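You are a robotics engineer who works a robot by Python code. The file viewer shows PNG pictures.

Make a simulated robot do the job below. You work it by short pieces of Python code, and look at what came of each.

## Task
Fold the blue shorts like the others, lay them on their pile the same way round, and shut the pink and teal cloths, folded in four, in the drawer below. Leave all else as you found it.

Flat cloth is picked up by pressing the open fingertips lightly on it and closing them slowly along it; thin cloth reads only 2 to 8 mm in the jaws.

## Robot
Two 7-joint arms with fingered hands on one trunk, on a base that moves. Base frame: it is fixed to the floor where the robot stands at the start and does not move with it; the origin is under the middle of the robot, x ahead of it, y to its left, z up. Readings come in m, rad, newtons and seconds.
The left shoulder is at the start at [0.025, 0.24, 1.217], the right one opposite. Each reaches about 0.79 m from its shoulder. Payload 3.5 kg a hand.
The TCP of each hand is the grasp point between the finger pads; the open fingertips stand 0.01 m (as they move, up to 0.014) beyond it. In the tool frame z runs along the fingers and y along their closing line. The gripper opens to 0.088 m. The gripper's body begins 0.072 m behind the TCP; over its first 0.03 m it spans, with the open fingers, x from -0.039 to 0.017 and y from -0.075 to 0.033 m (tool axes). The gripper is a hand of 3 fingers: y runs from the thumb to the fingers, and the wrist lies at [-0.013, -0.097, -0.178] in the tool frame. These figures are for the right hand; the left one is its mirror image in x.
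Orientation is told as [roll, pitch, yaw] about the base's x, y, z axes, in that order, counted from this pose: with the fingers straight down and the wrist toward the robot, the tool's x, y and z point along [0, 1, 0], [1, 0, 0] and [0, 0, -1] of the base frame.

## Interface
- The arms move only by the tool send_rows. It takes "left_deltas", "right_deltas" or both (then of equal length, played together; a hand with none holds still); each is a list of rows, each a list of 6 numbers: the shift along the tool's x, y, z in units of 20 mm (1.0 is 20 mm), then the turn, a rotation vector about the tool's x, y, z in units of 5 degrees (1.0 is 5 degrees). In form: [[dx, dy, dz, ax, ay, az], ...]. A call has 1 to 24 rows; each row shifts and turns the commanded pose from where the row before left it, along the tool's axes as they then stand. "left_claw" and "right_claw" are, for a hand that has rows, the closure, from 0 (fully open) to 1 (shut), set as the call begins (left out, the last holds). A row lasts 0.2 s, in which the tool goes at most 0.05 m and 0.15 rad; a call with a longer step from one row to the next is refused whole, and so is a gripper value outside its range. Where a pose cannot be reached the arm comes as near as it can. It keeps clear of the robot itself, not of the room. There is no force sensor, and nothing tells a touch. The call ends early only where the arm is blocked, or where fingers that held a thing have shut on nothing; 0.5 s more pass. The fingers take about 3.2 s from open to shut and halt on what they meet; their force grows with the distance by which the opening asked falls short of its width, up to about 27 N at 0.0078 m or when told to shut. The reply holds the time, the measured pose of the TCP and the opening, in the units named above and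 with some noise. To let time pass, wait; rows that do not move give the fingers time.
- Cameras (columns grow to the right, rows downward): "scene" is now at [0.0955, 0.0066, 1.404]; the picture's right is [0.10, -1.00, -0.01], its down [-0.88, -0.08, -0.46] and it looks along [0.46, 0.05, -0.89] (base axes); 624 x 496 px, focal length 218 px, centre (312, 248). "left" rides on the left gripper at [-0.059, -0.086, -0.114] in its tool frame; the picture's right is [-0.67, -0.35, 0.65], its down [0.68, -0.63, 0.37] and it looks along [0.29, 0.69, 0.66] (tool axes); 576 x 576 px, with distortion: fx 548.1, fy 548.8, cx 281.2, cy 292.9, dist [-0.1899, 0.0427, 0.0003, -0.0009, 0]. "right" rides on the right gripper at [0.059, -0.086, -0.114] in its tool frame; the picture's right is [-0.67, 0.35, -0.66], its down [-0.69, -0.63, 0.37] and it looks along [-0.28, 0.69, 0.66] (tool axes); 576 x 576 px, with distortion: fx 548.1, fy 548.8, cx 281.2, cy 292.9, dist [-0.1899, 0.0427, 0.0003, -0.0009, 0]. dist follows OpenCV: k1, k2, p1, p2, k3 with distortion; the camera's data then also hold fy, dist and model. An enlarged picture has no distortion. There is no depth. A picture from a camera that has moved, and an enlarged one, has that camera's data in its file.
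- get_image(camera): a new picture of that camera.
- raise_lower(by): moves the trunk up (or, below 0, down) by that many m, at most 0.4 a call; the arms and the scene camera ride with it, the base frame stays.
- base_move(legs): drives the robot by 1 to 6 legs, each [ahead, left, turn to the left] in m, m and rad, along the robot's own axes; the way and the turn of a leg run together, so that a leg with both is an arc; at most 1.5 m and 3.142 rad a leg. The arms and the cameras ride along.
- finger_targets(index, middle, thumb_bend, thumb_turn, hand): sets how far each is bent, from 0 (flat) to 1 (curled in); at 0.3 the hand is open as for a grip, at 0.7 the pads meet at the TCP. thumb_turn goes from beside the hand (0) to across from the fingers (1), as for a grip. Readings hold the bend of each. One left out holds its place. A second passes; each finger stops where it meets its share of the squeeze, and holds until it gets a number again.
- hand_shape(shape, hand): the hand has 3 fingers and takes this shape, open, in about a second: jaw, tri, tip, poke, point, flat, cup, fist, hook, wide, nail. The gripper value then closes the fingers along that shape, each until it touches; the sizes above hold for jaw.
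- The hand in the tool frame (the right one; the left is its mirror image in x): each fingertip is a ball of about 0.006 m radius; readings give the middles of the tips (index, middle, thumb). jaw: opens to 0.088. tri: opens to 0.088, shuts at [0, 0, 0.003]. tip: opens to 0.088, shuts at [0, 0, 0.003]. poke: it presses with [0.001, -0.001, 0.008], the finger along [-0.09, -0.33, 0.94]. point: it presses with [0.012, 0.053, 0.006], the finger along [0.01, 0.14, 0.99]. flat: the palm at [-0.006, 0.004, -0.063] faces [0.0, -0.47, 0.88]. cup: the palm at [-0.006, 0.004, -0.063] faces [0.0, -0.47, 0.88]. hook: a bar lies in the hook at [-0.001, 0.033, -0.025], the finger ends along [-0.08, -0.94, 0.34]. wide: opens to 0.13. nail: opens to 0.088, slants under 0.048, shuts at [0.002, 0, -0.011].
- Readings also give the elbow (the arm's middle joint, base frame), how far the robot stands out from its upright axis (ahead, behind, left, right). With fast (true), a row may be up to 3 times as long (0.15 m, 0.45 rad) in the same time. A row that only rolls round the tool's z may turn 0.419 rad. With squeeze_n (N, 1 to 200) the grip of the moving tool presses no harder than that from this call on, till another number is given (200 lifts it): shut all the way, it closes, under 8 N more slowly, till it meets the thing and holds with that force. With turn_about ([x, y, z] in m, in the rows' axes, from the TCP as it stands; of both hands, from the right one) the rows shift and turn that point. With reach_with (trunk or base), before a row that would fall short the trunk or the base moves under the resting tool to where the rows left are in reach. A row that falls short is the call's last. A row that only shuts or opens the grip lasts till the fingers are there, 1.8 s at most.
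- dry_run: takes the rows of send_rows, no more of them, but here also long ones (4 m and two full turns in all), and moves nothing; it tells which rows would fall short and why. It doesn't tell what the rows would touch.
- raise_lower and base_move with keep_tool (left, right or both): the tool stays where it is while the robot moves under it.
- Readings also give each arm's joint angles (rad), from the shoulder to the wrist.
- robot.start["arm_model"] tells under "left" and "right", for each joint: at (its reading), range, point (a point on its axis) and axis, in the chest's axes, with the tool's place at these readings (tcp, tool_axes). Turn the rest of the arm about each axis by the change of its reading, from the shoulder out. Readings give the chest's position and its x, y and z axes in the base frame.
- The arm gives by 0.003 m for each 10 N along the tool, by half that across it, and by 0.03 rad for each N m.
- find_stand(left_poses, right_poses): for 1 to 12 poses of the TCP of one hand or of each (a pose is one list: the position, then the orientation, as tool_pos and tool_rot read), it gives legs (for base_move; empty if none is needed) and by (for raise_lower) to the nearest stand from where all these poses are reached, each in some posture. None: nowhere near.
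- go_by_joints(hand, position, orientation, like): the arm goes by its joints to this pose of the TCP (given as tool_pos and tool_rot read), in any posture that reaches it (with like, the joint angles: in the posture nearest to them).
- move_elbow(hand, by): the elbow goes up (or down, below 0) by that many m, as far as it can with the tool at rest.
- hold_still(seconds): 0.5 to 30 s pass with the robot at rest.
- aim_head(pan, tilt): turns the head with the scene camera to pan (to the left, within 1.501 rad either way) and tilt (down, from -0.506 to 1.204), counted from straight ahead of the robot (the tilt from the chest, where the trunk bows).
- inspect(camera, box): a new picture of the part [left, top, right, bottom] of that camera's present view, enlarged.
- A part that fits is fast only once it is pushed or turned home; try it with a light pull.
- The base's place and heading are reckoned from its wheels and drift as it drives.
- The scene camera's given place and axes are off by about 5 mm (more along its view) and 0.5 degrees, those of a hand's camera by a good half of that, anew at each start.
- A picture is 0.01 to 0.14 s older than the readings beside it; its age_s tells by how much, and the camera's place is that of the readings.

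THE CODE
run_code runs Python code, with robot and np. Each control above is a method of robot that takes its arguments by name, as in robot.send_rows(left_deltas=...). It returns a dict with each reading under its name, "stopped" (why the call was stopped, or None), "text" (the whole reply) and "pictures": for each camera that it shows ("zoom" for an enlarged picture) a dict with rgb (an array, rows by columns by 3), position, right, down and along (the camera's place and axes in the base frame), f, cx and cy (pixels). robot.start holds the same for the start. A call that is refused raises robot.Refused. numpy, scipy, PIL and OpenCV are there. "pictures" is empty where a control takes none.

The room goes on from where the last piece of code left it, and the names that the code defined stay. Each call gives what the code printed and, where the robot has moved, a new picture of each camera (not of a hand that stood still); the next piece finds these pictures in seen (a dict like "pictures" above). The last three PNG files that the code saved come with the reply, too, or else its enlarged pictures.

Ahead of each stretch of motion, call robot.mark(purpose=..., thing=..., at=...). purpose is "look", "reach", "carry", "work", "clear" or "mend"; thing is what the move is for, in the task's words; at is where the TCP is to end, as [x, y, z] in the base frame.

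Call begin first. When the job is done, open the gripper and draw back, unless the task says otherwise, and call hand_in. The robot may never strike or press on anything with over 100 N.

Request:
begin()

```text
The code runs in /workdir/runs/start0.
time: 0.0
left_tool_pos: [0.2691, 0.0778, 0.8216]
left_tool_rot: [0.002, 0.0, 0.0]
left_width: 0.0876
left_shape: jaw
left_bend: [0.3, 0.3, 0.3, 0.97]
left_fingertips: [[-0.0047, 0.0485, 0.003], [0.0087, 0.0494, 0.003], [0.0002, -0.0496, 0.0008]]
left_joint angles: [-0.337, 0.037, -0.705, 2.267, -0.044, -1.607, 0.96]
left_elbow: [-0.069, 0.23, 0.93]
right_tool_pos: [0.3629, -0.1783, 0.85]
right_tool_rot: [0.0, 0.0, 0.0]
right_width: 0.0876
right_shape: jaw
right_bend: [0.3, 0.3, 0.3, 0.97]
right_fingertips: [[0.005, 0.0486, 0.0026], [-0.0091, 0.0502, 0.0024], [0.0005, -0.0496, 0.0005]]
right_joint angles: [-0.094, 0.049, -0.239, 2.251, 0.417, -1.747, 0.733]
right_elbow: [0.009, -0.248, 0.914]
trunk travel left (down, up): [-0.293, 0.162]
robot x, y, heading: [-0.0024, -0.0007, -0.001]
stands out: [0.43, 0.25, 0.3, 0.3]
chest position: [-0.0081, -0.0004, 1.2172]
chest axes: [[0.9975, 0.0, -0.0713], [0.0, 1.0, 0.0002], [0.0713, -0.0002, 0.9975]]
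head pan, tilt: [0.099, 1.018]
at 0 s; pictures: scene, right, left
```

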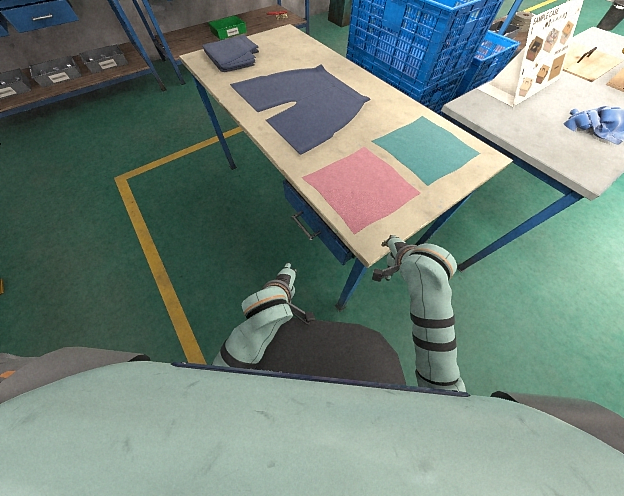

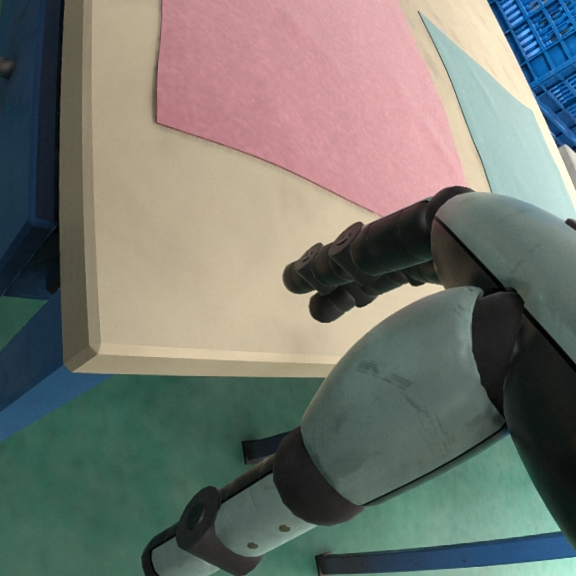

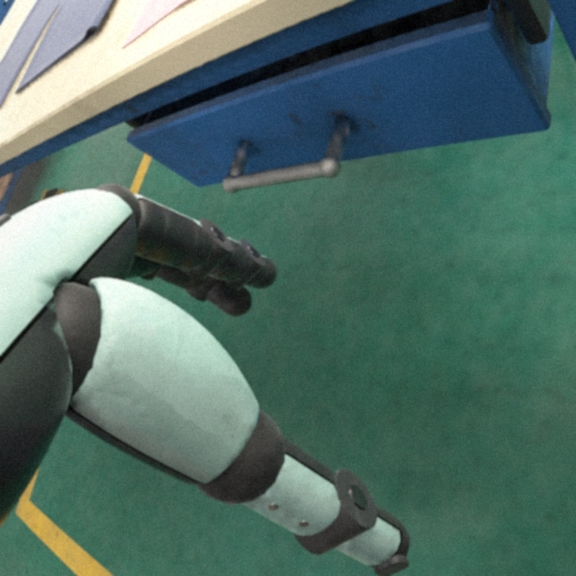

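```python
s=robot.start
print(s.keys())
for k,v in s['pictures'].items():
    print(k,{a:(b if a!='rgb' else b.shape) for a,b in v.items()})
print(s['arm_model'])
from PIL import Image
zs={}
for n,b in dict(pile=[190,20,280,90],shorts=[215,50,385,170],cloths=[280,100,500,270]).items():
    r=robot.inspect(camera='scene',box=b)
    zs[n]=r['pictures']['zoom']
    print({a:(b if a!='rgb' else b.shape) for a,b in zs[n].items()})
    Image.fromarray(zs[n]['rgb']).save(n+'.png')
```

```text
dict_keys(['stopped', 'text', 'time', 'left_tool_pos', 'left_tool_rot', 'left_width', 'left_shape', 'left_bend', 'left_fingertips', 'left_joint angles', 'left_elbow', 'right_tool_pos', 'right_tool_rot', 'right_width', 'right_shape', 'right_bend', 'right_fingertips', 'right_joint angles', 'right_elbow', 'trunk travel left (down, up)', 'robot x, y, heading', 'stands out', 'chest position', 'chest axes', 'head pan, tilt', 'pictures', 'arm_model'])
scene {'position': array([0.0955, 0.0066, 1.404 ]), 'right': array([ 0.0984, -0.9951, -0.0073]), 'down': array([-0.8822, -0.0839, -0.4633]), 'along': array([ 0.4604,  0.052 , -0.8862]), 'f': 217.6, 'cx': 312.0, 'cy': 248.0, 'age_s': 0.025, 'rgb': (496, 624, 3)}
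right {'position': array([ 0.2767, -0.1206,  0.9645]), 'right': array([ 0.351 , -0.669 ,  0.6551]), 'down': array([-0.6295, -0.6866, -0.3639]), 'along': array([ 0.6933, -0.2846, -0.6621]), 'f': 548.1, 'cx': 281.2, 'cy': 292.9, 'fy': 548.8, 'dist': array([-0.1899,  0.0427,  0.0003, -0.0009,  0.    ]), 'model': 'radial', 'age_s': 0.024, 'rgb': (576, 576, 3)}
left {'position': array([0.1843, 0.0188, 0.9365]), 'right': array([-0.349 , -0.6702, -0.655 ]), 'down': array([-0.6315,  0.6846, -0.3641]), 'along': array([ 0.6924,  0.2865, -0.6621]), 'f': 548.1, 'cx': 281.2, 'cy': 292.9, 'fy': 548.8, 'dist': array([-0.1899,  0.0427,  0.0003, -0.0009,  0.    ]), 'model': 'radial', 'age_s': 0.041, 'rgb': (576, 576, 3)}
{'left': {'at': [-0.33598, 0.03613, -0.70564, 2.26683, -0.04276, -1.60675, 0.95976], 'range': [[-1.15192, 2.96706], [-0.40143, 2.56563], [-2.56563, 2.56563], [0.03491, 2.51327], [-2.86234, 2.86234], [-2.86234, 2.86234], [-3.00197, 3.00197]], 'point': [[0.0394, 0.1733, 0.0011], [0.0329, 0.2404, 0.0022], [0.0042, 0.2422, -0.0835], [-0.0405, 0.2298, -0.2911], [0.0398, 0.1784, -0.2807], [0.195, 0.0908, -0.2031], [0.2311, 0.0908, -0.2445]], 'axis': [[0.0001, -0.9554, -0.2953], [0.9442, 0.0974, -0.3147], [0.318, -0.0199, 0.9479], [-0.5469, -0.8206, 0.1662], [-0.7982, 0.4511, -0.3992], [-0.863, -0.4973, -0.0892], [-0.6571, -0.0008, 0.7538]], 'slides': [False, False, False, False, False, False, False], 'tcp': [0.3043, 0.0782, -0.3736], 'tool_axes': [[-0.0006, 1.0, 0.0006], [0.9975, 0.0005, 0.0711], [0.0711, 0.0006, -0.9975]]}, 'right': {'at': [-0.09338, 0.04817, -0.23876, 2.25165, 0.41713, -1.74655, 0.73269], 'range': [[-1.15192, 2.96706], [-0.40143, 2.56563], [-2.56563, 2.56563], [0.03491, 2.51327], [-2.86234, 2.86234], [-2.86234, 2.86234], [-3.00197, 3.00197]], 'point': [[0.0394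, -0.1727, 0.0012], [0.0376, -0.2401, 0.0013], [0.0295, -0.2443, -0.0886], [0.0386, -0.2482, -0.3011], [0.1286, -0.2279, -0.2749], [0.2866, -0.1905, -0.1679], [0.3227, -0.1905, -0.2094]], 'axis': [[-0.0001, -0.9553, 0.2958], [-0.9957, 0.0276, 0.0887], [-0.09, -0.0471, -0.9948], [0.2129, -0.9767, 0.027], [0.8126, 0.1923, 0.5502], [0.7653, -0.6436, 0.0037], [0.657, -0.0002, -0.7539]], 'slides': [False, False, False, False, False, False, False], 'tcp': [0.3958, -0.1778, -0.3384], 'tool_axes': [[-0.0001, 1.0, -0.0003], [0.9975, 0.0002, 0.071], [0.071, -0.0003, -0.9975]]}}
{'position': array([0.0955, 0.0066, 1.404 ]), 'right': array([ 0.0984, -0.9951, -0.0073]), 'down': array([-0.8822, -0.0839, -0.4633]), 'along': array([ 0.4604,  0.052 , -0.8862]), 'f': 1508.6, 'cx': 845.9, 'cy': 1586.1, 'age_s': 0.025, 'rgb': (496, 624, 3)}
{'position': array([0.0955, 0.0066, 1.404 ]), 'right': array([ 0.0984, -0.9951, -0.0073]), 'down': array([-0.8822, -0.0839, -0.4633]), 'along': array([ 0.4604,  0.052 , -0.8862]), 'f': 798.7, 'cx': 356.0, 'cy': 754.5, 'age_s': 0.025, 'rgb': (496, 624, 3)}
{'position': array([0.0955, 0.0066, 1.404 ]), 'right': array([ 0.0984, -0.9951, -0.0073]), 'down': array([-0.8822, -0.0839, -0.4633]), 'along': array([ 0.4604,  0.052 , -0.8862]), 'f': 617.2, 'cx': 90.8, 'cy': 426.7, 'age_s': 0.025, 'rgb': (496, 624, 3)}
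at 0 s; pictures: pile.png, shorts.png, cloths.png
```

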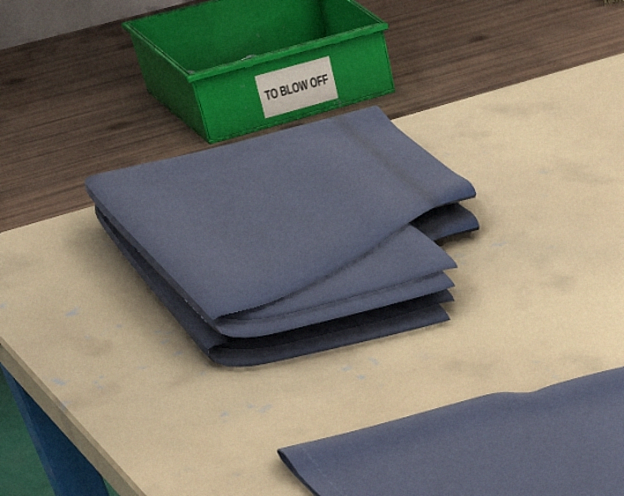

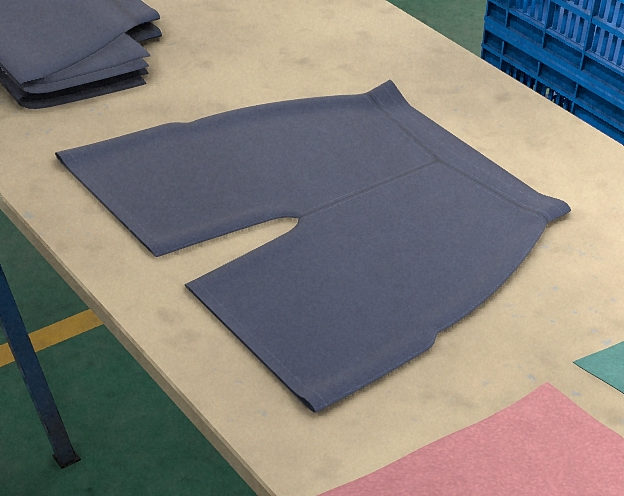

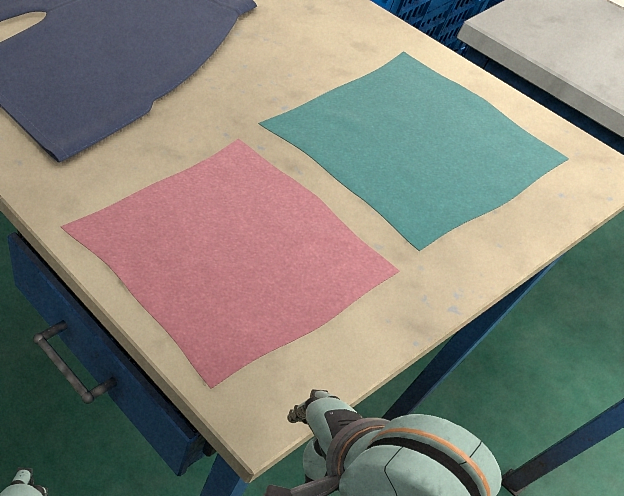

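```python
import cv2, json
from scipy.spatial.transform import Rotation as Rot
np.set_printoptions(precision=4,suppress=True,linewidth=160)
def ray(p,uv):
    u,v=uv
    if 'dist' in p and p.get('dist') is not None:
        K=np.array([[p['f'],0,p['cx']],[0,p.get('fy',p['f']),p['cy']],[0,0,1]])
        x,y=cv2.undistortPointsIter(np.array([[[u,v]]],float),K,np.array(p['dist'],float),None,None,(3,100,1e-9))[0,0]
    else:
        x=(u-p['cx'])/p['f']; y=(v-p['cy'])/p['f']
    d=np.array(p['along'])+x*np.array(p['right'])+y*np.array(p['down'])
    return np.array(p['position'],float),d/np.linalg.norm(d)
def onz(p,uv,z):
    o,d=ray(p,uv); return o+d*(z-o[2])/d[2]
def tri(*obs):
    A=np.zeros((3,3));b=np.zeros(3);rs=[ray(p,uv) for p,uv in obs]
    for o,d in rs:
        M=np.eye(3)-np.outer(d,d);A+=M;b+=M@o
    X=np.linalg.solve(A,b)
    return X,[float(np.linalg.norm(np.cross(X-o,d))) for o,d in rs]
def proj(p,X):
    X=np.atleast_2d(X)-np.array(p['position'])
    z=X@np.array(p['along']);x=X@np.array(p['right'])/z;y=X@np.array(p['down'])/z
    if p.get('dist') is not None:
        k1,k2,p1,p2,k3=p['dist'];r2=x*x+y*y;g=1+k1*r2+k2*r2*r2
        x,y=x*g+2*p1*x*y+p2*(r2+2*x*x),y*g+p1*(r2+2*y*y)+2*p2*x*y
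    return np.stack([p['f']*x+p['cx'],p.get('fy',p['f'])*y+p['cy']],-1)
P0=robot.start['pictures']
print('pink near',tri((zs['cloths'],(210,388)),(P0['right'],(157,123))))
print('teal left',tri((zs['cloths'],(259,124)),(P0['right'],(418,11))))
print('table corner',tri((zs['cloths'],(251,474)),(P0['right'],(99,350))))
print('handle a',tri((zs['cloths'],(38,339)),(P0['left'],(230,185))))
print('handle b',tri((zs['cloths'],(87,398)),(P0['left'],(331,167))))
print('post a',tri((zs['cloths'],(63,327)),(P0['left'],(245,147))))
print('post b',tri((zs['cloths'],(111,383)),(P0['left'],(343,124))))
print('drawer top l',tri((zs['cloths'],(9,236)),(P0['left'],(130,140))))
print('drawer bot r',tri((zs['cloths'],(180,476)),(P0['left'],(549,127))))
```

```text
pink near (array([ 0.4852, -0.0943,  0.7823]), [0.00366947514916697, 0.003669475149166794])
teal left (array([ 0.9479, -0.1649,  0.7931]), [0.006755101139587355, 0.00675510113958728])
table corner (array([ 0.4056, -0.1521,  0.7249]), [0.0030844784131172833, 0.003084478413117243])
handle a (array([0.6155, 0.134 , 0.6678]), [0.00661718851781141, 0.0066171885178115146])
handle b (array([0.5202, 0.0527, 0.6711]), [0.006475337723941943, 0.0064753377239419475])
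post a (array([0.6381, 0.1003, 0.6698]), [0.0062851986366996284, 0.006285198636699677])
post b (array([0.5459, 0.0223, 0.6722]), [0.006072528452587992, 0.006072528452587976])
drawer top l (array([0.768 , 0.1948, 0.7129]), [0.007486999824948797, 0.007486999824948821])
drawer bot r (array([ 0.4324, -0.0781,  0.6302]), [0.0025901519396625914, 0.002590151939662529])
at 0 s; pictures: none, as the robot has not moved
```

```python
print('pink farleft',tri((zs['cloths'],(62,228)),(P0['left'],(123,47))))
print('shorts hem',tri((zs['shorts'],(316,412)),(P0['left'],(95,32))))
print('shorts hem in',tri((zs['shorts'],(185,285)),(P0['left'],(18,91))))
r=robot.inspect(camera='left',box=[0,0,200,200]);zl=r['pictures']['zoom'];Image.fromarray(zl['rgb']).save('a.png')
r=robot.inspect(camera='right',box=[0,0,400,400]);zr=r['pictures']['zoom'];Image.fromarray(zr['rgb']).save('b.png')
r=robot.inspect(camera='scene',box=[270,170,400,290]);zd=r['pictures']['zoom'];Image.fromarray(zd['rgb']).save('c.png')
```

```text
pink farleft (array([0.7028, 0.1034, 0.7999]), [0.006094947654911976, 0.006094947654912068])
shorts hem (array([0.8255, 0.1239, 0.8027]), [0.003271521606634436, 0.0032715216066344496])
shorts hem in (array([1.0449, 0.307 , 0.7991]), [0.010653614883032295, 0.010653614883032125])
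at 0 s; pictures: a.png, b.png, c.png
```

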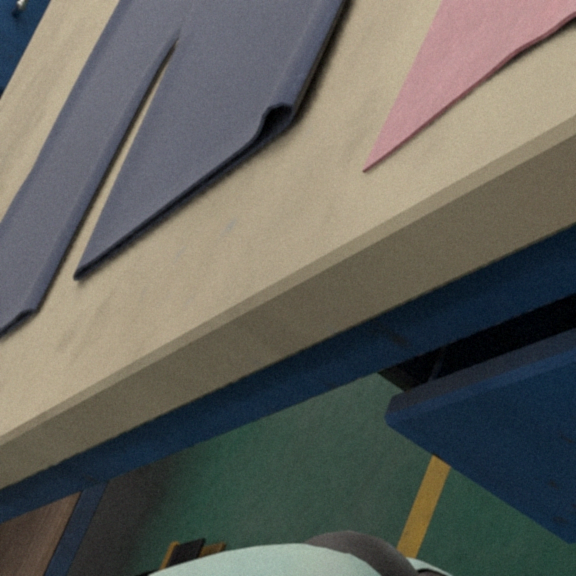

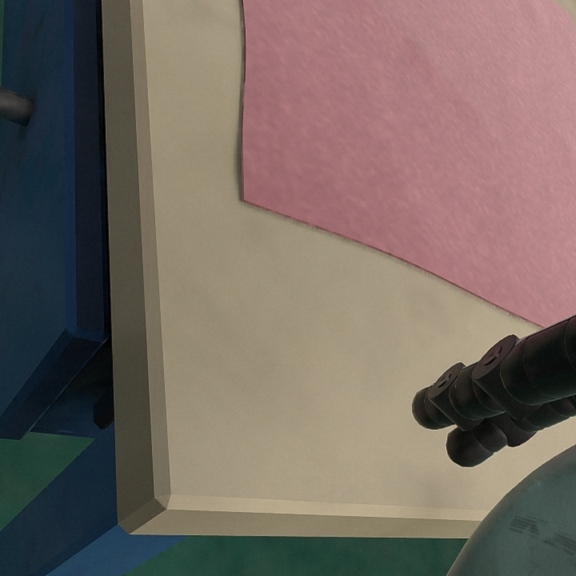

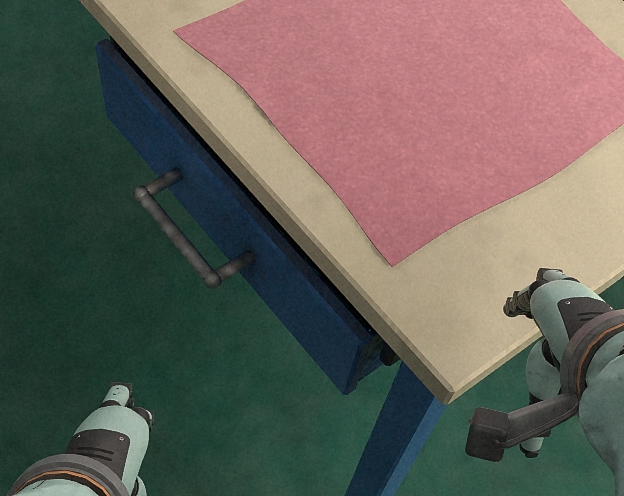

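```python
def ortho(p,z,o,ex,ey,xr,yr,res=0.002,grid=0.1):
    # image: columns along ex (xr), rows up along ey (yr)
    xs=np.arange(xr[0],xr[1],res);ys=np.arange(yr[1],yr[0],-res)
    XX,YY=np.meshgrid(xs,ys)
    P=np.array([o[0],o[1],z])+XX.reshape(-1,1)*np.array([ex[0],ex[1],0])+YY.reshape(-1,1)*np.array([ey[0],ey[1],0])
    uv=proj(p,P).astype(np.float32)
    bad=((P-p['position'])@p['along'])<0.02
    uv[bad]=-10
    im=cv2.remap(np.ascontiguousarray(p['rgb']),uv[:,0].reshape(XX.shape),uv[:,1].reshape(XX.shape),cv2.INTER_CUBIC)
    if grid:
        for g in np.arange(np.ceil(xr[0]/grid)*grid,xr[1],grid):
            c=int(round((g-xr[0])/res));cv2.line(im,(c,0),(c,8),(255,255,0),1);cv2.putText(im,'%.2f'%g,(c+2,18),0,0.35,(255,255,0),1)
            for h in np.arange(np.ceil(yr[0]/grid)*grid,yr[1],grid):
                rr=int(round((yr[1]-h)/res));cv2.drawMarker(im,(c,rr),(255,255,0),cv2.MARKER_CROSS,5,1)
        for h in np.arange(np.ceil(yr[0]/grid)*grid,yr[1],grid):
            rr=int(round((yr[1]-h)/res));cv2.putText(im,'%.2f'%h,(2,rr-2),0,0.35,(255,255,0),1)
    return im
r=robot.inspect(camera='scene',box=[170,10,520,280]);zt=r['pictures']['zoom']
Z=0.795
for n,uv in dict(near=(367,266),farleft=(180,56),farright=(292,25),right=(512,161)).items():
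    print(n,onz(P0['scene'],uv,Z))
Image.fromarray(ortho(zt,Z,(0,0),(0,-1),(1,0),(-1.2,0.9),(0.2,2.2),res=0.0025,grid=0.2)).save('a.png')
```

```text
near [ 0.3665 -0.1291  0.795 ]
farleft [1.6137 0.9461 0.795 ]
farright [2.1053 0.3468 0.795 ]
right [ 0.8731 -0.7069  0.795 ]
at 0 s; pictures: a.png
```

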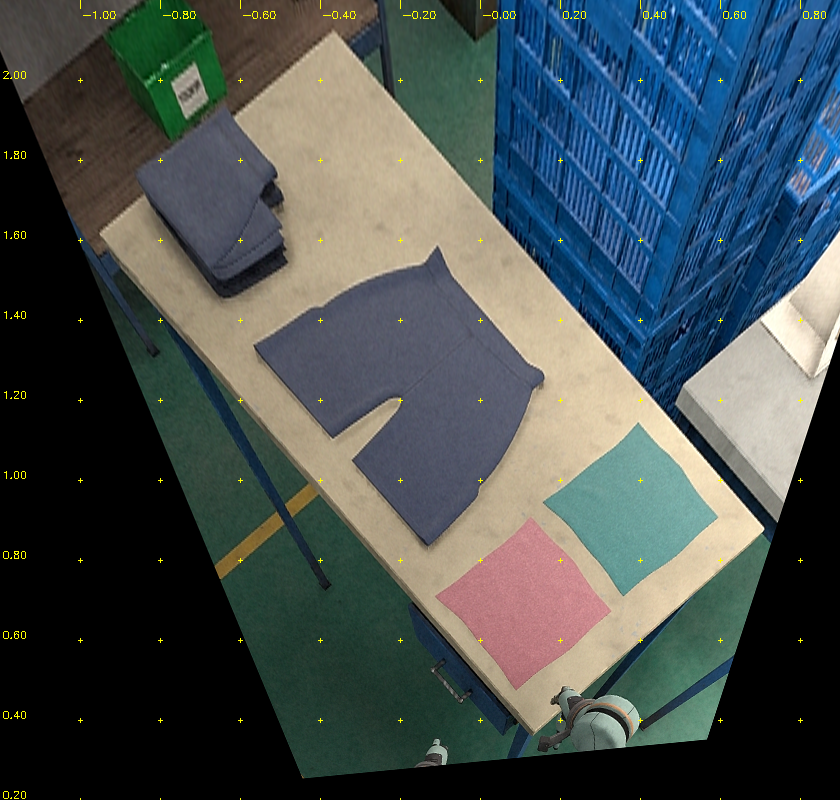

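```python
C0=np.array([0.3665,-0.129]);TH=np.radians(-49.1)
U=np.array([np.cos(TH),np.sin(TH)]);V=np.array([-np.sin(TH),np.cos(TH)])
def T2W(u,v,z=0):
    p=C0+u*U+v*V;return np.array([p[0],p[1],z])
def W2T(p):
    d=np.array(p[:2])-C0;return np.array([d@U,d@V,p[2] if len(p)>2 else 0])
def tmap(p,z,vr,ur,res=0.002,grid=0.1):
    # columns: -v ; rows up: u
    return ortho(p,z,C0,-V,U,(-vr[1],-vr[0]),ur,res,grid)
Image.fromarray(tmap(zt,Z,(-0.1,1.8),(-0.2,0.9),0.0016)).save('a.png')
print(W2T([0,0,0]))
print('base front',onz(P0['scene'],(335,320),0.3),onz(P0['scene'],(335,320),0.2))
for n,uv in dict(hemRo=(316,412),hemRi=(185,285),crotch=(299,218),hemLi=(156,257),hemLo=(55,153),wL=(390,80),wR=(571,210),wC=(460,140)).items():
    print(n,W2T(onz(zs['shorts'],uv,Z+0.005)))
Image.fromarray(P0['scene']['rgb']).resize((1248,992),Image.LANCZOS).save('b.png')
```

```text
[-0.3375 -0.1926  0.    ]
base front [ 0.2854 -0.0793  0.3   ] [ 0.3026 -0.0871  0.2   ]
hemRo [0.1084 0.5172 0.8   ]
hemRi [0.1044 0.8012 0.8   ]
crotch [0.2976 0.8387 0.8   ]
hemLi [0.1032 0.8735 0.8   ]
hemLo [0.1061 1.1756 0.8   ]
wL [0.6117 1.0633 0.8   ]
wR [0.5987 0.6424 0.8   ]
wC [0.5897 0.8652 0.8   ]
at 0 s; pictures: a.png, b.png
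```

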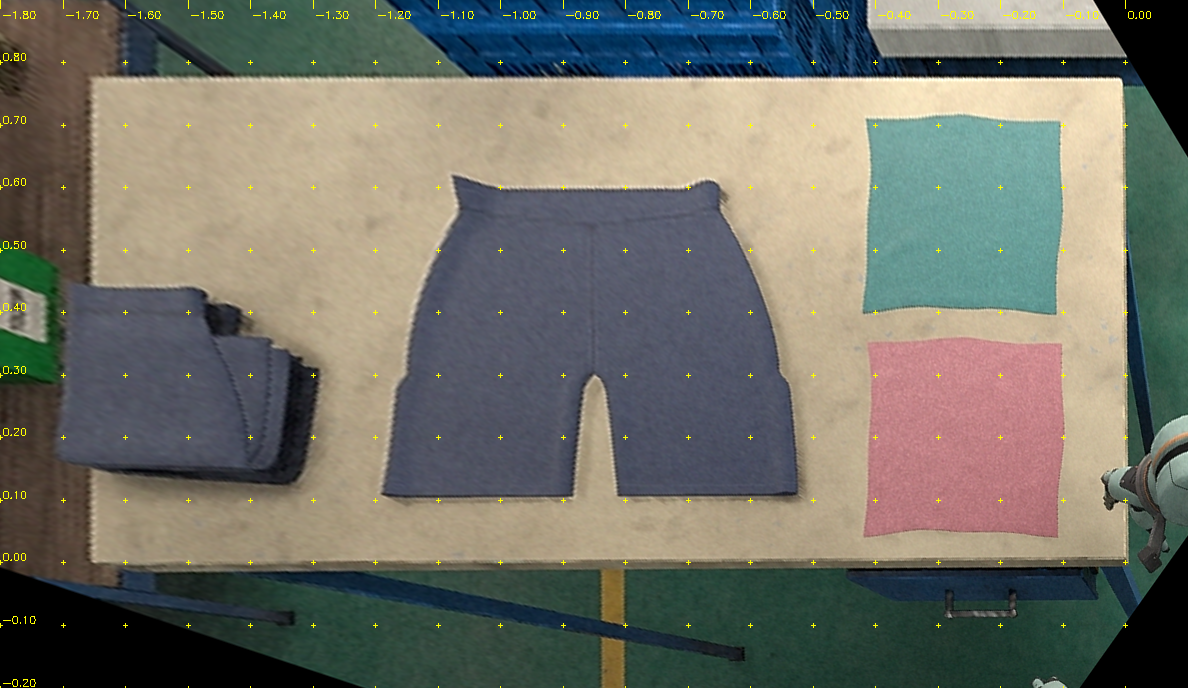

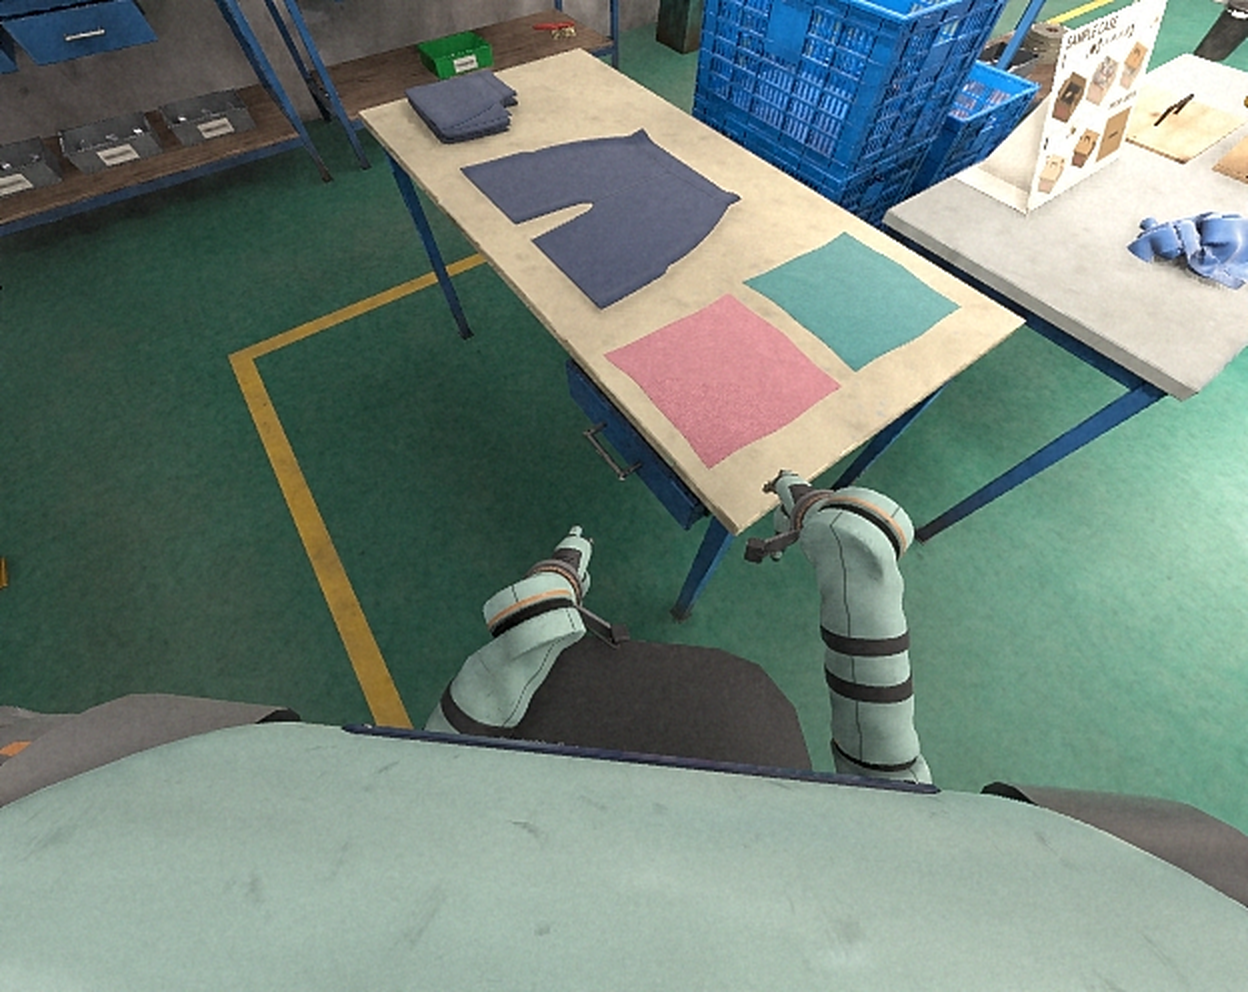

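```python
R0=np.array([[0,1,0],[1,0,0],[0,0,-1]],float).T
def rpy2R(rpy): return Rot.from_euler('xyz',rpy).as_matrix()@R0
def R2rpy(R): return Rot.from_matrix(R@R0.T).as_euler('xyz')
for x in [0.6,0.65,0.7,0.75,0.8,0.85,0.9,1.0]:
    r=robot.find_stand(left_poses=[[x,0.2,0.8,0,0,0]],right_poses=[[x,-0.2,0.8,0,0,0]])
    print(x,r.get('text'))
for x in [0.6,0.7,0.75,0.8,0.9]:
    d=np.array([x,-0.2,0.8])-np.array(robot.start['right_tool_pos'])
    r=robot.dry_run(right_deltas=[list(R0.T@d/0.02)+[0,0,0]])
    print(x,r['text'])
```

```text
0.6 legs: []
by: -0.1
0.65 legs: []
by: -0.2
0.7 legs: [[0.075, 0.0, 0.0]]
by: -0.2
0.75 legs: [[0.075, 0.0, 0.0]]
by: -0.2
0.8 legs: [[0.15, 0.075, 0.0]]
by: -0.2
0.85 legs: [[0.225, 0.15, 0.0]]
by: -0.2
0.9 legs: [[0.3, 0.15, 0.0]]
by: -0.2
1.0 legs: [[0.6, 0.375, 0.0]]
by: -0.2
0.6 every row is in reach
right fingertips at the last pose, as now bent (base frame): [[0.649, -0.195, 0.799], [0.65, -0.209, 0.798], [0.55, -0.2, 0.8]]
0.7 right hand would fall short: row 1 (row 1: the arm is stretched; short by 0.016 m and 0.0 rad; the last pose is in reach with the trunk moved by -0.1 m; with reach_with the robot looks for a place from which the rows are in reach)
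right fingertips at the last pose, as now bent (base frame): [[0.749, -0.195, 0.799], [0.75, -0.209, 0.798], [0.65, -0.2, 0.8]]
0.75 right hand would fall short: row 1 (row 1: the arm is stretched; short by 0.066 m and 0.0 rad; the last pose is in reach with the trunk moved by -0.2 m; with reach_with the robot looks for a place from which the rows are in reach)
right fingertips at the last pose, as now bent (base frame): [[0.799, -0.195, 0.799], [0.8, -0.209, 0.798], [0.7, -0.2, 0.8]]
0.8 right hand would fall short: row 1 (row 1: the arm is stretched; short by 0.112 m and 0.0 rad; the last pose is in reach with the trunk moved by -0.25 m; with reach_with the robot looks for a place from which the rows are in reach)
right fingertips at the last pose, as now bent (base frame): [[0.849, -0.195, 0.799], [0.85, -0.209, 0.798], [0.75, -0.2, 0.8]]
0.9 right hand would fall short: row 1 (row 1: the arm is stretched; short by 0.21 m and 0.0 rad; no clear posture reaches the last pose from here; it does with the base 0.2 m ahead and 0.0 to the left and the trunk moved by -0.15; with reach_with the robot looks for a place from which the rows are in reach)
right fingertips at the last pose, as now bent (base frame): [[0.949, -0.195, 0.799], [0.95, -0.209, 0.798], [0.85, -0.2, 0.8]]
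at 0 s; pictures: scene
```

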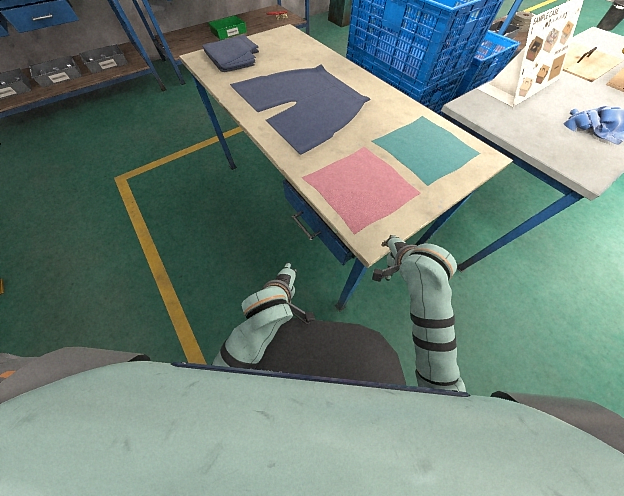

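```python
import re
for z in [0.8]:
  for x in np.arange(0.68,0.9,0.01):
    d=np.array([x,-0.24,z])-np.array(robot.start['right_tool_pos'])
    r=robot.dry_run(right_deltas=[list(R0.T@d/0.02)+[0,0,0]])
    t=r['text'].split('\n')[0]
    print(round(x,3),t[t.find('short by'):t.find('; with reach')])
r=robot.inspect(camera='scene',box=[200,30,265,78]);Image.fromarray(r['pictures']['zoom']['rgb']).resize((1248,992),Image.LANCZOS).save('a.png')
```

```text
0.68 
0.69 short by 0.007 m and 0.0 rad; the last pose is in reach with the trunk moved by -0.1 m
0.7 short by 0.016 m and 0.0 rad; the last pose is in reach with the trunk moved by -0.1 m
0.71 short by 0.026 m and 0.0 rad; the last pose is in reach with the trunk moved by -0.1 m
0.72 short by 0.035 m and 0.0 rad; the last pose is in reach with the trunk moved by -0.15 m
0.73 short by 0.045 m and 0.0 rad; the last pose is in reach with the trunk moved by -0.15 m
0.74 short by 0.055 m and 0.0 rad; the last pose is in reach with the trunk moved by -0.15 m
0.75 short by 0.064 m and 0.0 rad; the last pose is in reach with the trunk moved by -0.2 m
0.76 short by 0.074 m and 0.0 rad; the last pose is in reach with the trunk moved by -0.2 m
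0.77 short by 0.084 m and 0.0 rad; the last pose is in reach with the trunk moved by -0.2 m
0.78 short by 0.093 m and 0.0 rad; the last pose is in reach with the trunk moved by -0.25 m
0.79 short by 0.103 m and 0.0 rad; the last pose is in reach with the trunk moved by -0.25 m
0.8 short by 0.112 m and 0.0 rad; the last pose is in reach with the trunk moved by -0.25 m
0.81 short by 0.122 m and 0.0 rad; the last pose is in reach with the trunk moved by -0.2 m
0.82 short by 0.132 m and 0.0 rad; the last pose is in reach with the trunk moved by -0.2 m
0.83 short by 0.142 m and 0.0 rad; the last pose is in reach with the trunk moved by -0.25 m
0.84 short by 0.152 m and 0.0 rad; the last pose is in reach with the trunk moved by -0.25 m
0.85 short by 0.161 m and 0.0 rad; the last pose is in reach with the trunk moved by -0.25 m
0.86 short by 0.172 m and 0.0 rad; no clear posture reaches the last pose from here; it does with the base 0.2 m ahead and 0.0 to the left and the trunk moved by -0.15
0.87 short by 0.181 m and 0.0 rad; no clear posture reaches the last pose from here; it does with the base 0.2 m ahead and 0.0 to the left and the trunk moved by -0.15
0.88 short by 0.191 m and 0.0 rad; no clear posture reaches the last pose from here; it does with the base 0.2 m ahead and 0.0 to the left and the trunk moved by -0.15
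0.89 short by 0.201 m and 0.0 rad; no clear posture reaches the last pose from here; it does with the base 0.2 m ahead and 0.0 to the left and the trunk moved by -0.15
at 0 s; pictures: scene, a.png
```

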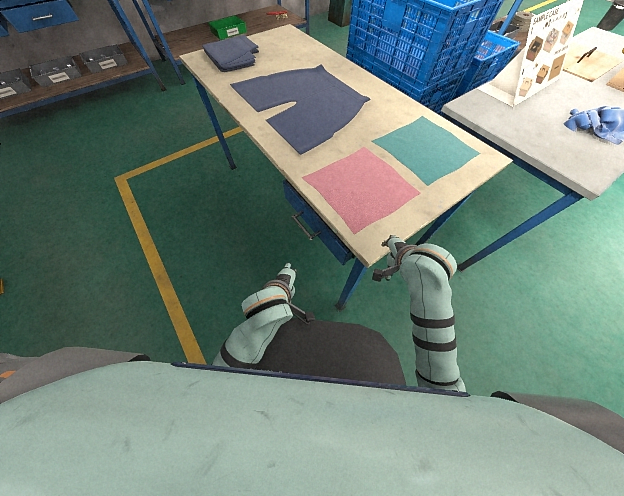

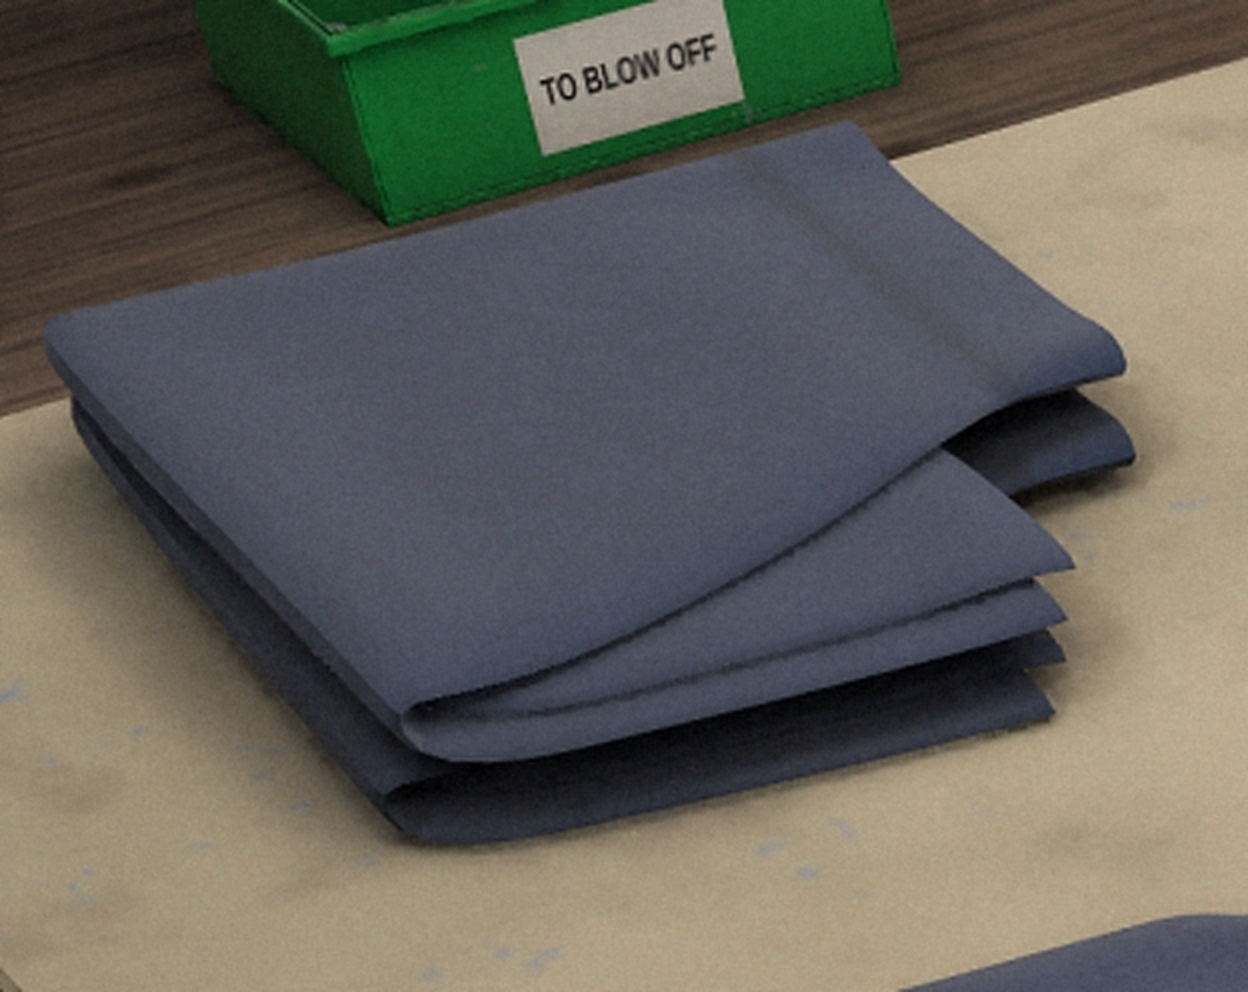

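```python
def pose(u,v,z,yawT,pitch=0,roll=0):
    return list(T2W(u,v,z))+[roll,pitch,TH+np.radians(yawT)]
for u in [0.5,0.55,0.6,0.65,0.7,0.75]:
  for v in [0.9,1.05]:
    for yw in [0,90]:
        r=robot.find_stand(right_poses=[pose(u,v,0.8,yw)])
        if r.get('legs'):
            L=r['legs'];print(u,v,yw,L,r['by'],W2T([sum(l[0] for l in L),sum(l[1] for l in L),0]))
        else: print(u,v,yw,r['text'])
```

```text
0.5 0.9 0 [[0.75, 0.375, 0.0]] -0.2 [-0.1299  0.6199  0.    ]
0.5 0.9 90 [[0.75, 0.375, 0.0]] -0.2 [-0.1299  0.6199  0.    ]
0.5 1.05 0 [[0.9, 0.525, 0.0]] -0.2 [-0.145   0.8314  0.    ]
0.5 1.05 90 [[0.9, 0.525, 0.0]] -0.2 [-0.145   0.8314  0.    ]
0.55 0.9 0 [[0.75, 0.375, 0.0]] -0.2 [-0.1299  0.6199  0.    ]
0.55 0.9 90 [[0.825, 0.45, 0.0]] -0.2 [-0.1374  0.7257  0.    ]
0.55 1.05 0 [[0.9, 0.525, 0.0]] -0.2 [-0.145   0.8314  0.    ]
0.55 1.05 90 [[0.9, 0.525, 0.0], [0.0, 0.0, 0.262]] -0.2 [-0.145   0.8314  0.    ]
0.6 0.9 0 [[0.825, 0.45, 0.0]] -0.2 [-0.1374  0.7257  0.    ]
0.6 0.9 90 [[1.05, 0.6, 0.0]] -0.2 [-0.1035  0.9939  0.    ]
0.6 1.05 0 [[0.975, 0.6, 0.0]] -0.2 [-0.1526  0.9372  0.    ]
0.6 1.05 90 [[1.05, 0.6, 0.0]] -0.2 [-0.1035  0.9939  0.    ]
0.65 0.9 0 [[0.9, 0.525, 0.0]] -0.2 [-0.145   0.8314  0.    ]
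0.65 0.9 90 [[1.05, 0.6, 0.0]] -0.2 [-0.1035  0.9939  0.    ]
0.65 1.05 0 [[1.05, 0.6, 0.0]] -0.2 [-0.1035  0.9939  0.    ]
0.65 1.05 90 [[1.05, 0.6, 0.0]] -0.2 [-0.1035  0.9939  0.    ]
0.7 0.9 0 [[1.05, 0.6, 0.0]] -0.2 [-0.1035  0.9939  0.    ]
0.7 0.9 90 legs: None
by: None
0.7 1.05 0 [[1.05, 0.6, 0.0]] -0.2 [-0.1035  0.9939  0.    ]
0.7 1.05 90 legs: None
by: None
0.75 0.9 0 [[1.05, 0.6, 0.0]] -0.2 [-0.1035  0.9939  0.    ]
0.75 0.9 90 legs: None
by: None
0.75 1.05 0 [[1.05, 0.6, 0.0]] -0.2 [-0.1035  0.9939  0.    ]
0.75 1.05 90 legs: None
by: None
at 0 s; pictures: scene
```

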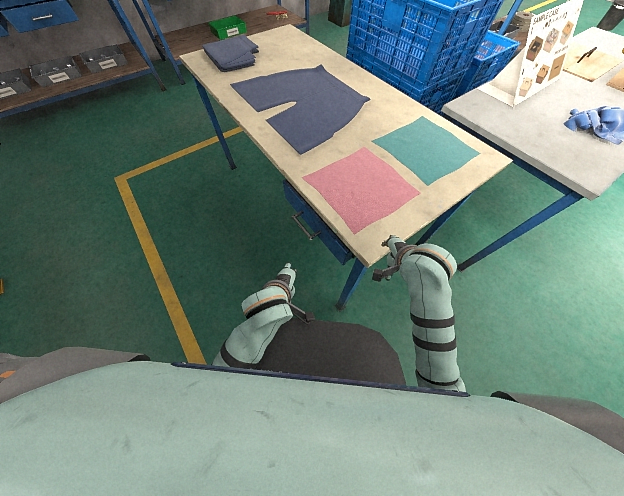

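```python
from scipy.optimize import least_squares
from scipy.spatial.transform import Slerp
AM=robot.start['arm_model']
def fk(side,q):
    m=AM[side];R=np.eye(3);t=np.zeros(3);pts=[]
    for i in range(7):
        p=np.array(m['point'][i]);a=np.array(m['axis'][i]);a=a/np.linalg.norm(a)
        pts.append(R@p+t)
        Ri=Rot.from_rotvec(a*(q[i]-m['at'][i])).as_matrix()
        t=t+R@(p-Ri@p);R=R@Ri
    return R@np.array(m['tcp'])+t,R@np.array(m['tool_axes']).T,np.array(pts)
def ik(side,p,R,q0,wreg=0.003):
    rg=np.array(AM[side]['range'])
    def f(q):
        pp,RR,_=fk(side,q)
        return np.r_[pp-p,0.2*Rot.from_matrix(RR@R.T).as_rotvec(),wreg*(q-q0)]
    s=least_squares(f,np.clip(q0,rg[:,0]+0.021,rg[:,1]-0.021),bounds=(rg[:,0]+0.02,rg[:,1]-0.02))
    return s.x,np.linalg.norm(s.fun[:6])
def Rz(a): return Rot.from_euler('z',a).as_matrix()
def chest_guess(h):
    return np.array([-0.006-0.55*h,0,1.217+h]),Rot.from_euler('y',0.07-1.5*h).as_matrix()
def RT(yaw,pitch=0,roll=0):
    # tool orientation in table axes (deg): roll about tool-forward line, pitch about the lateral line, then yaw
    return Rot.from_euler('xyz',[roll,pitch,yaw],degrees=True).as_matrix()@R0
def plan_ik(side,base,h,pts,q0=None,verbose=True):
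    cp,cR=chest_guess(h);B=Rz(np.radians(base[2]));o=np.array([base[0],base[1],0])+B@cp;Rc=B@cR
    q=np.array(AM[side]['at']) if q0 is None else q0
    for p,R in pts:
        q,e=ik(side,Rc.T@(np.array(p)-o),Rc.T@R,q)
        J=(Rc@fk(side,q)[2].T).T+o
        if verbose:print(side,np.array(p),'err %.4f'%e,'q',q.round(2),'sh',J[1].round(2),'elb',J[3].round(2),'wr',J[5].round(2))
    return q
for yl in [-90,0,90]:
    print('left yaw',yl)
    q=plan_ik('left',(-0.19,0.85,45),-0.15,[((0.14,1.13,0.95),RT((yl+45)/2)),((0.14,1.13,0.8),RT(yl)),((0.14,1.05,0.97),RT(yl))])
    q=plan_ik('left',(-0.19,0.42,45),-0.15,[((0.14,0.62,0.97),RT(yl)),((0.14,0.56,0.82),RT(yl))],q)
q=plan_ik('right',(-0.19,0.85,45),-0.15,[((0.55,1.03,0.95),RT(70)),((0.55,1.03,0.8),RT(90)),((0.55,1.0,0.93),RT(90))])
q=plan_ik('right',(-0.19,0.42,45),-0.15,[((0.55,0.67,0.82),RT(90))],q)
```

```text
left yaw -90
left [0.14 1.13 0.95] err 0.0002 q [ 1.35  0.48 -0.6   2.16  1.83 -2.07  1.12] sh [-0.26  1.11  1.07] elb [-0.1   1.34  0.95] wr [0.06 1.18 1.13]
left [0.14 1.13 0.8 ] err 0.0001 q [ 1.03  0.17 -0.52  1.66  2.22 -2.45 -0.15] sh [-0.26  1.11  1.06] elb [-0.1   1.26  0.85] wr [0.15 1.23 0.98]
left [0.14 1.05 0.97] err 0.0000 q [ 1.48  0.17 -0.58  1.75  2.47 -2.28  0.24] sh [-0.26  1.11  1.07] elb [-0.03  1.28  0.96] wr [0.15 1.15 1.15]
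left [0.14 0.62 0.97] err 0.0000 q [ 1.48  0.17 -0.58  1.75  2.47 -2.28  0.24] sh [-0.26  0.68  1.07] elb [-0.03  0.85  0.96] wr [0.15 0.72 1.15]
left [0.14 0.56 0.82] err 0.0001 q [ 1.08 -0.03 -0.75  1.75  1.98 -2.22  0.01] sh [-0.26  0.68  1.06] elb [-0.07  0.77  0.85] wr [0.15 0.66 1.  ]
left yaw 0
left [0.14 1.13 0.95] err 0.0391 q [ 0.81 -0.38 -0.47  2.27  0.9  -2.84  1.36] sh [-0.27  1.11  1.06] elb [-0.08  1.09  0.82] wr [0.03 1.1  1.09]
left [0.14 1.13 0.8 ] err 0.0001 q [ 0.63 -0.03 -0.54  2.17  0.97 -2.26  0.87] sh [-0.27  1.11  1.06] elb [-0.16  1.15  0.78] wr [0.04 1.14 0.98]
left [0.14 1.05 0.97] err 0.0002 q [ 1.63  0.32 -0.83  2.21  1.85 -2.35  2.01] sh [-0.26  1.11  1.07] elb [-0.03  1.31  1.01] wr [0.04 1.06 1.15]
left [0.14 0.62 0.97] err 0.0000 q [ 1.63  0.32 -0.84  2.21  1.85 -2.35  2.01] sh [-0.26  0.68  1.07] elb [-0.03  0.88  1.01] wr [0.04 0.63 1.15]
left [0.14 0.56 0.82] err 0.0001 q [ 1.37  0.17 -1.24  2.15  1.24 -2.11  1.92] sh [-0.26  0.68  1.07] elb [-0.04  0.83  0.92] wr [0.04 0.57 1.  ]
left yaw 90
left [0.14 1.13 0.95] err 0.0663 q [ 0.76 -0.38 -0.67  2.16  0.38 -2.84  1.89] sh [-0.27  1.11  1.06] elb [-0.09  1.08  0.82] wr [0.05 1.05 1.07]
left [0.14 1.13 0.8 ] err 0.0222 q [ 0.55 -0.38 -0.71  1.86  0.32 -2.84  2.4 ] sh [-0.27  1.11  1.06] elb [-0.13  1.05  0.8 ] wr [0.11 1.04 0.96]
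left [0.14 1.05 0.97] err 0.1282 q [ 0.62 -0.38 -0.98  2.16  0.18 -2.84  2.31] sh [-0.27  1.11  1.06] elb [-0.12  1.05  0.8 ] wr [0.03 0.98 1.04]
left [0.14 0.62 0.97] err 0.1282 q [ 0.62 -0.38 -0.98  2.16  0.18 -2.84  2.31] sh [-0.27  0.68  1.06] elb [-0.12  0.62  0.8 ] wr [0.03 0.55 1.04]
left [0.14 0.56 0.82] err 0.0728 q [ 0.38 -0.38 -1.13  1.89  0.32 -2.84  2.69] sh [-0.27  0.68  1.06] elb [-0.16  0.59  0.79] wr [0.05 0.49 0.95]
right [0.55 1.03 0.95] err 0.0002 q [ 1.07  0.82  0.26  1.39  1.66 -2.18  0.4 ] sh [0.07 0.78 1.06] elb [0.35 0.8  0.95] wr [0.53 0.93 1.13]
right [0.55 1.03 0.8 ] err 0.0001 q [ 0.92  0.67  0.32  1.16  1.57 -1.96 -0.28] sh [0.07 0.78 1.06] elb [0.32 0.81 0.89] wr [0.56 0.93 0.98]
right [0.55 1.   0.93] err 0.0000 q [ 1.03  0.93  0.22  1.26  1.95 -2.19  0.05] sh [0.07 0.78 1.06] elb [0.36 0.77 0.96] wr [0.56 0.9  1.11]
right [0.55 0.67 0.82] err 0.0001 q [ 1.1   0.69  0.09  1.    1.56 -1.78 -0.28] sh [0.07 0.35 1.06] elb [0.34 0.41 0.93] wr [0.56 0.57 1.  ]
at 0 s; pictures: none, as the robot has not moved
```

```python
print('leg foot',W2T(onz(P0['scene'],(340,307),0)), 'left leg',W2T(onz(P0['scene'],(233,167),0)),'back right',W2T(onz(P0['scene'],(461,270),0)))
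for z in [0.2,0.3,0.4]:
    print(z,[onz(P0['scene'],uv,z)[:2] for uv in [(320,321),(360,324),(381,332),(398,355),(404,380)]])
r=robot.inspect(camera='scene',box=[220,270,440,420]);Image.fromarray(r['pictures']['zoom']['rgb']).save('a.png')
```

```text
leg foot [0.0359 0.0393 0.    ] left leg [0.0302 1.5824 0.    ] back right [ 0.8715 -0.245   0.    ]
0.2 [array([ 0.2897, -0.0081]), array([ 0.2951, -0.2192]), array([ 0.2659, -0.3272]), array([ 0.1661, -0.4058]), array([ 0.0614, -0.4251])]
0.3 [array([ 0.2736, -0.0069]), array([ 0.2785, -0.2004]), array([ 0.2517, -0.2995]), array([ 0.1602, -0.3715]), array([ 0.0642, -0.3892])]
0.4 [array([ 0.2574, -0.0057]), array([ 0.2619, -0.1817]), array([ 0.2376, -0.2718]), array([ 0.1544, -0.3373]), array([ 0.0671, -0.3534])]
at 0 s; pictures: a.png
```

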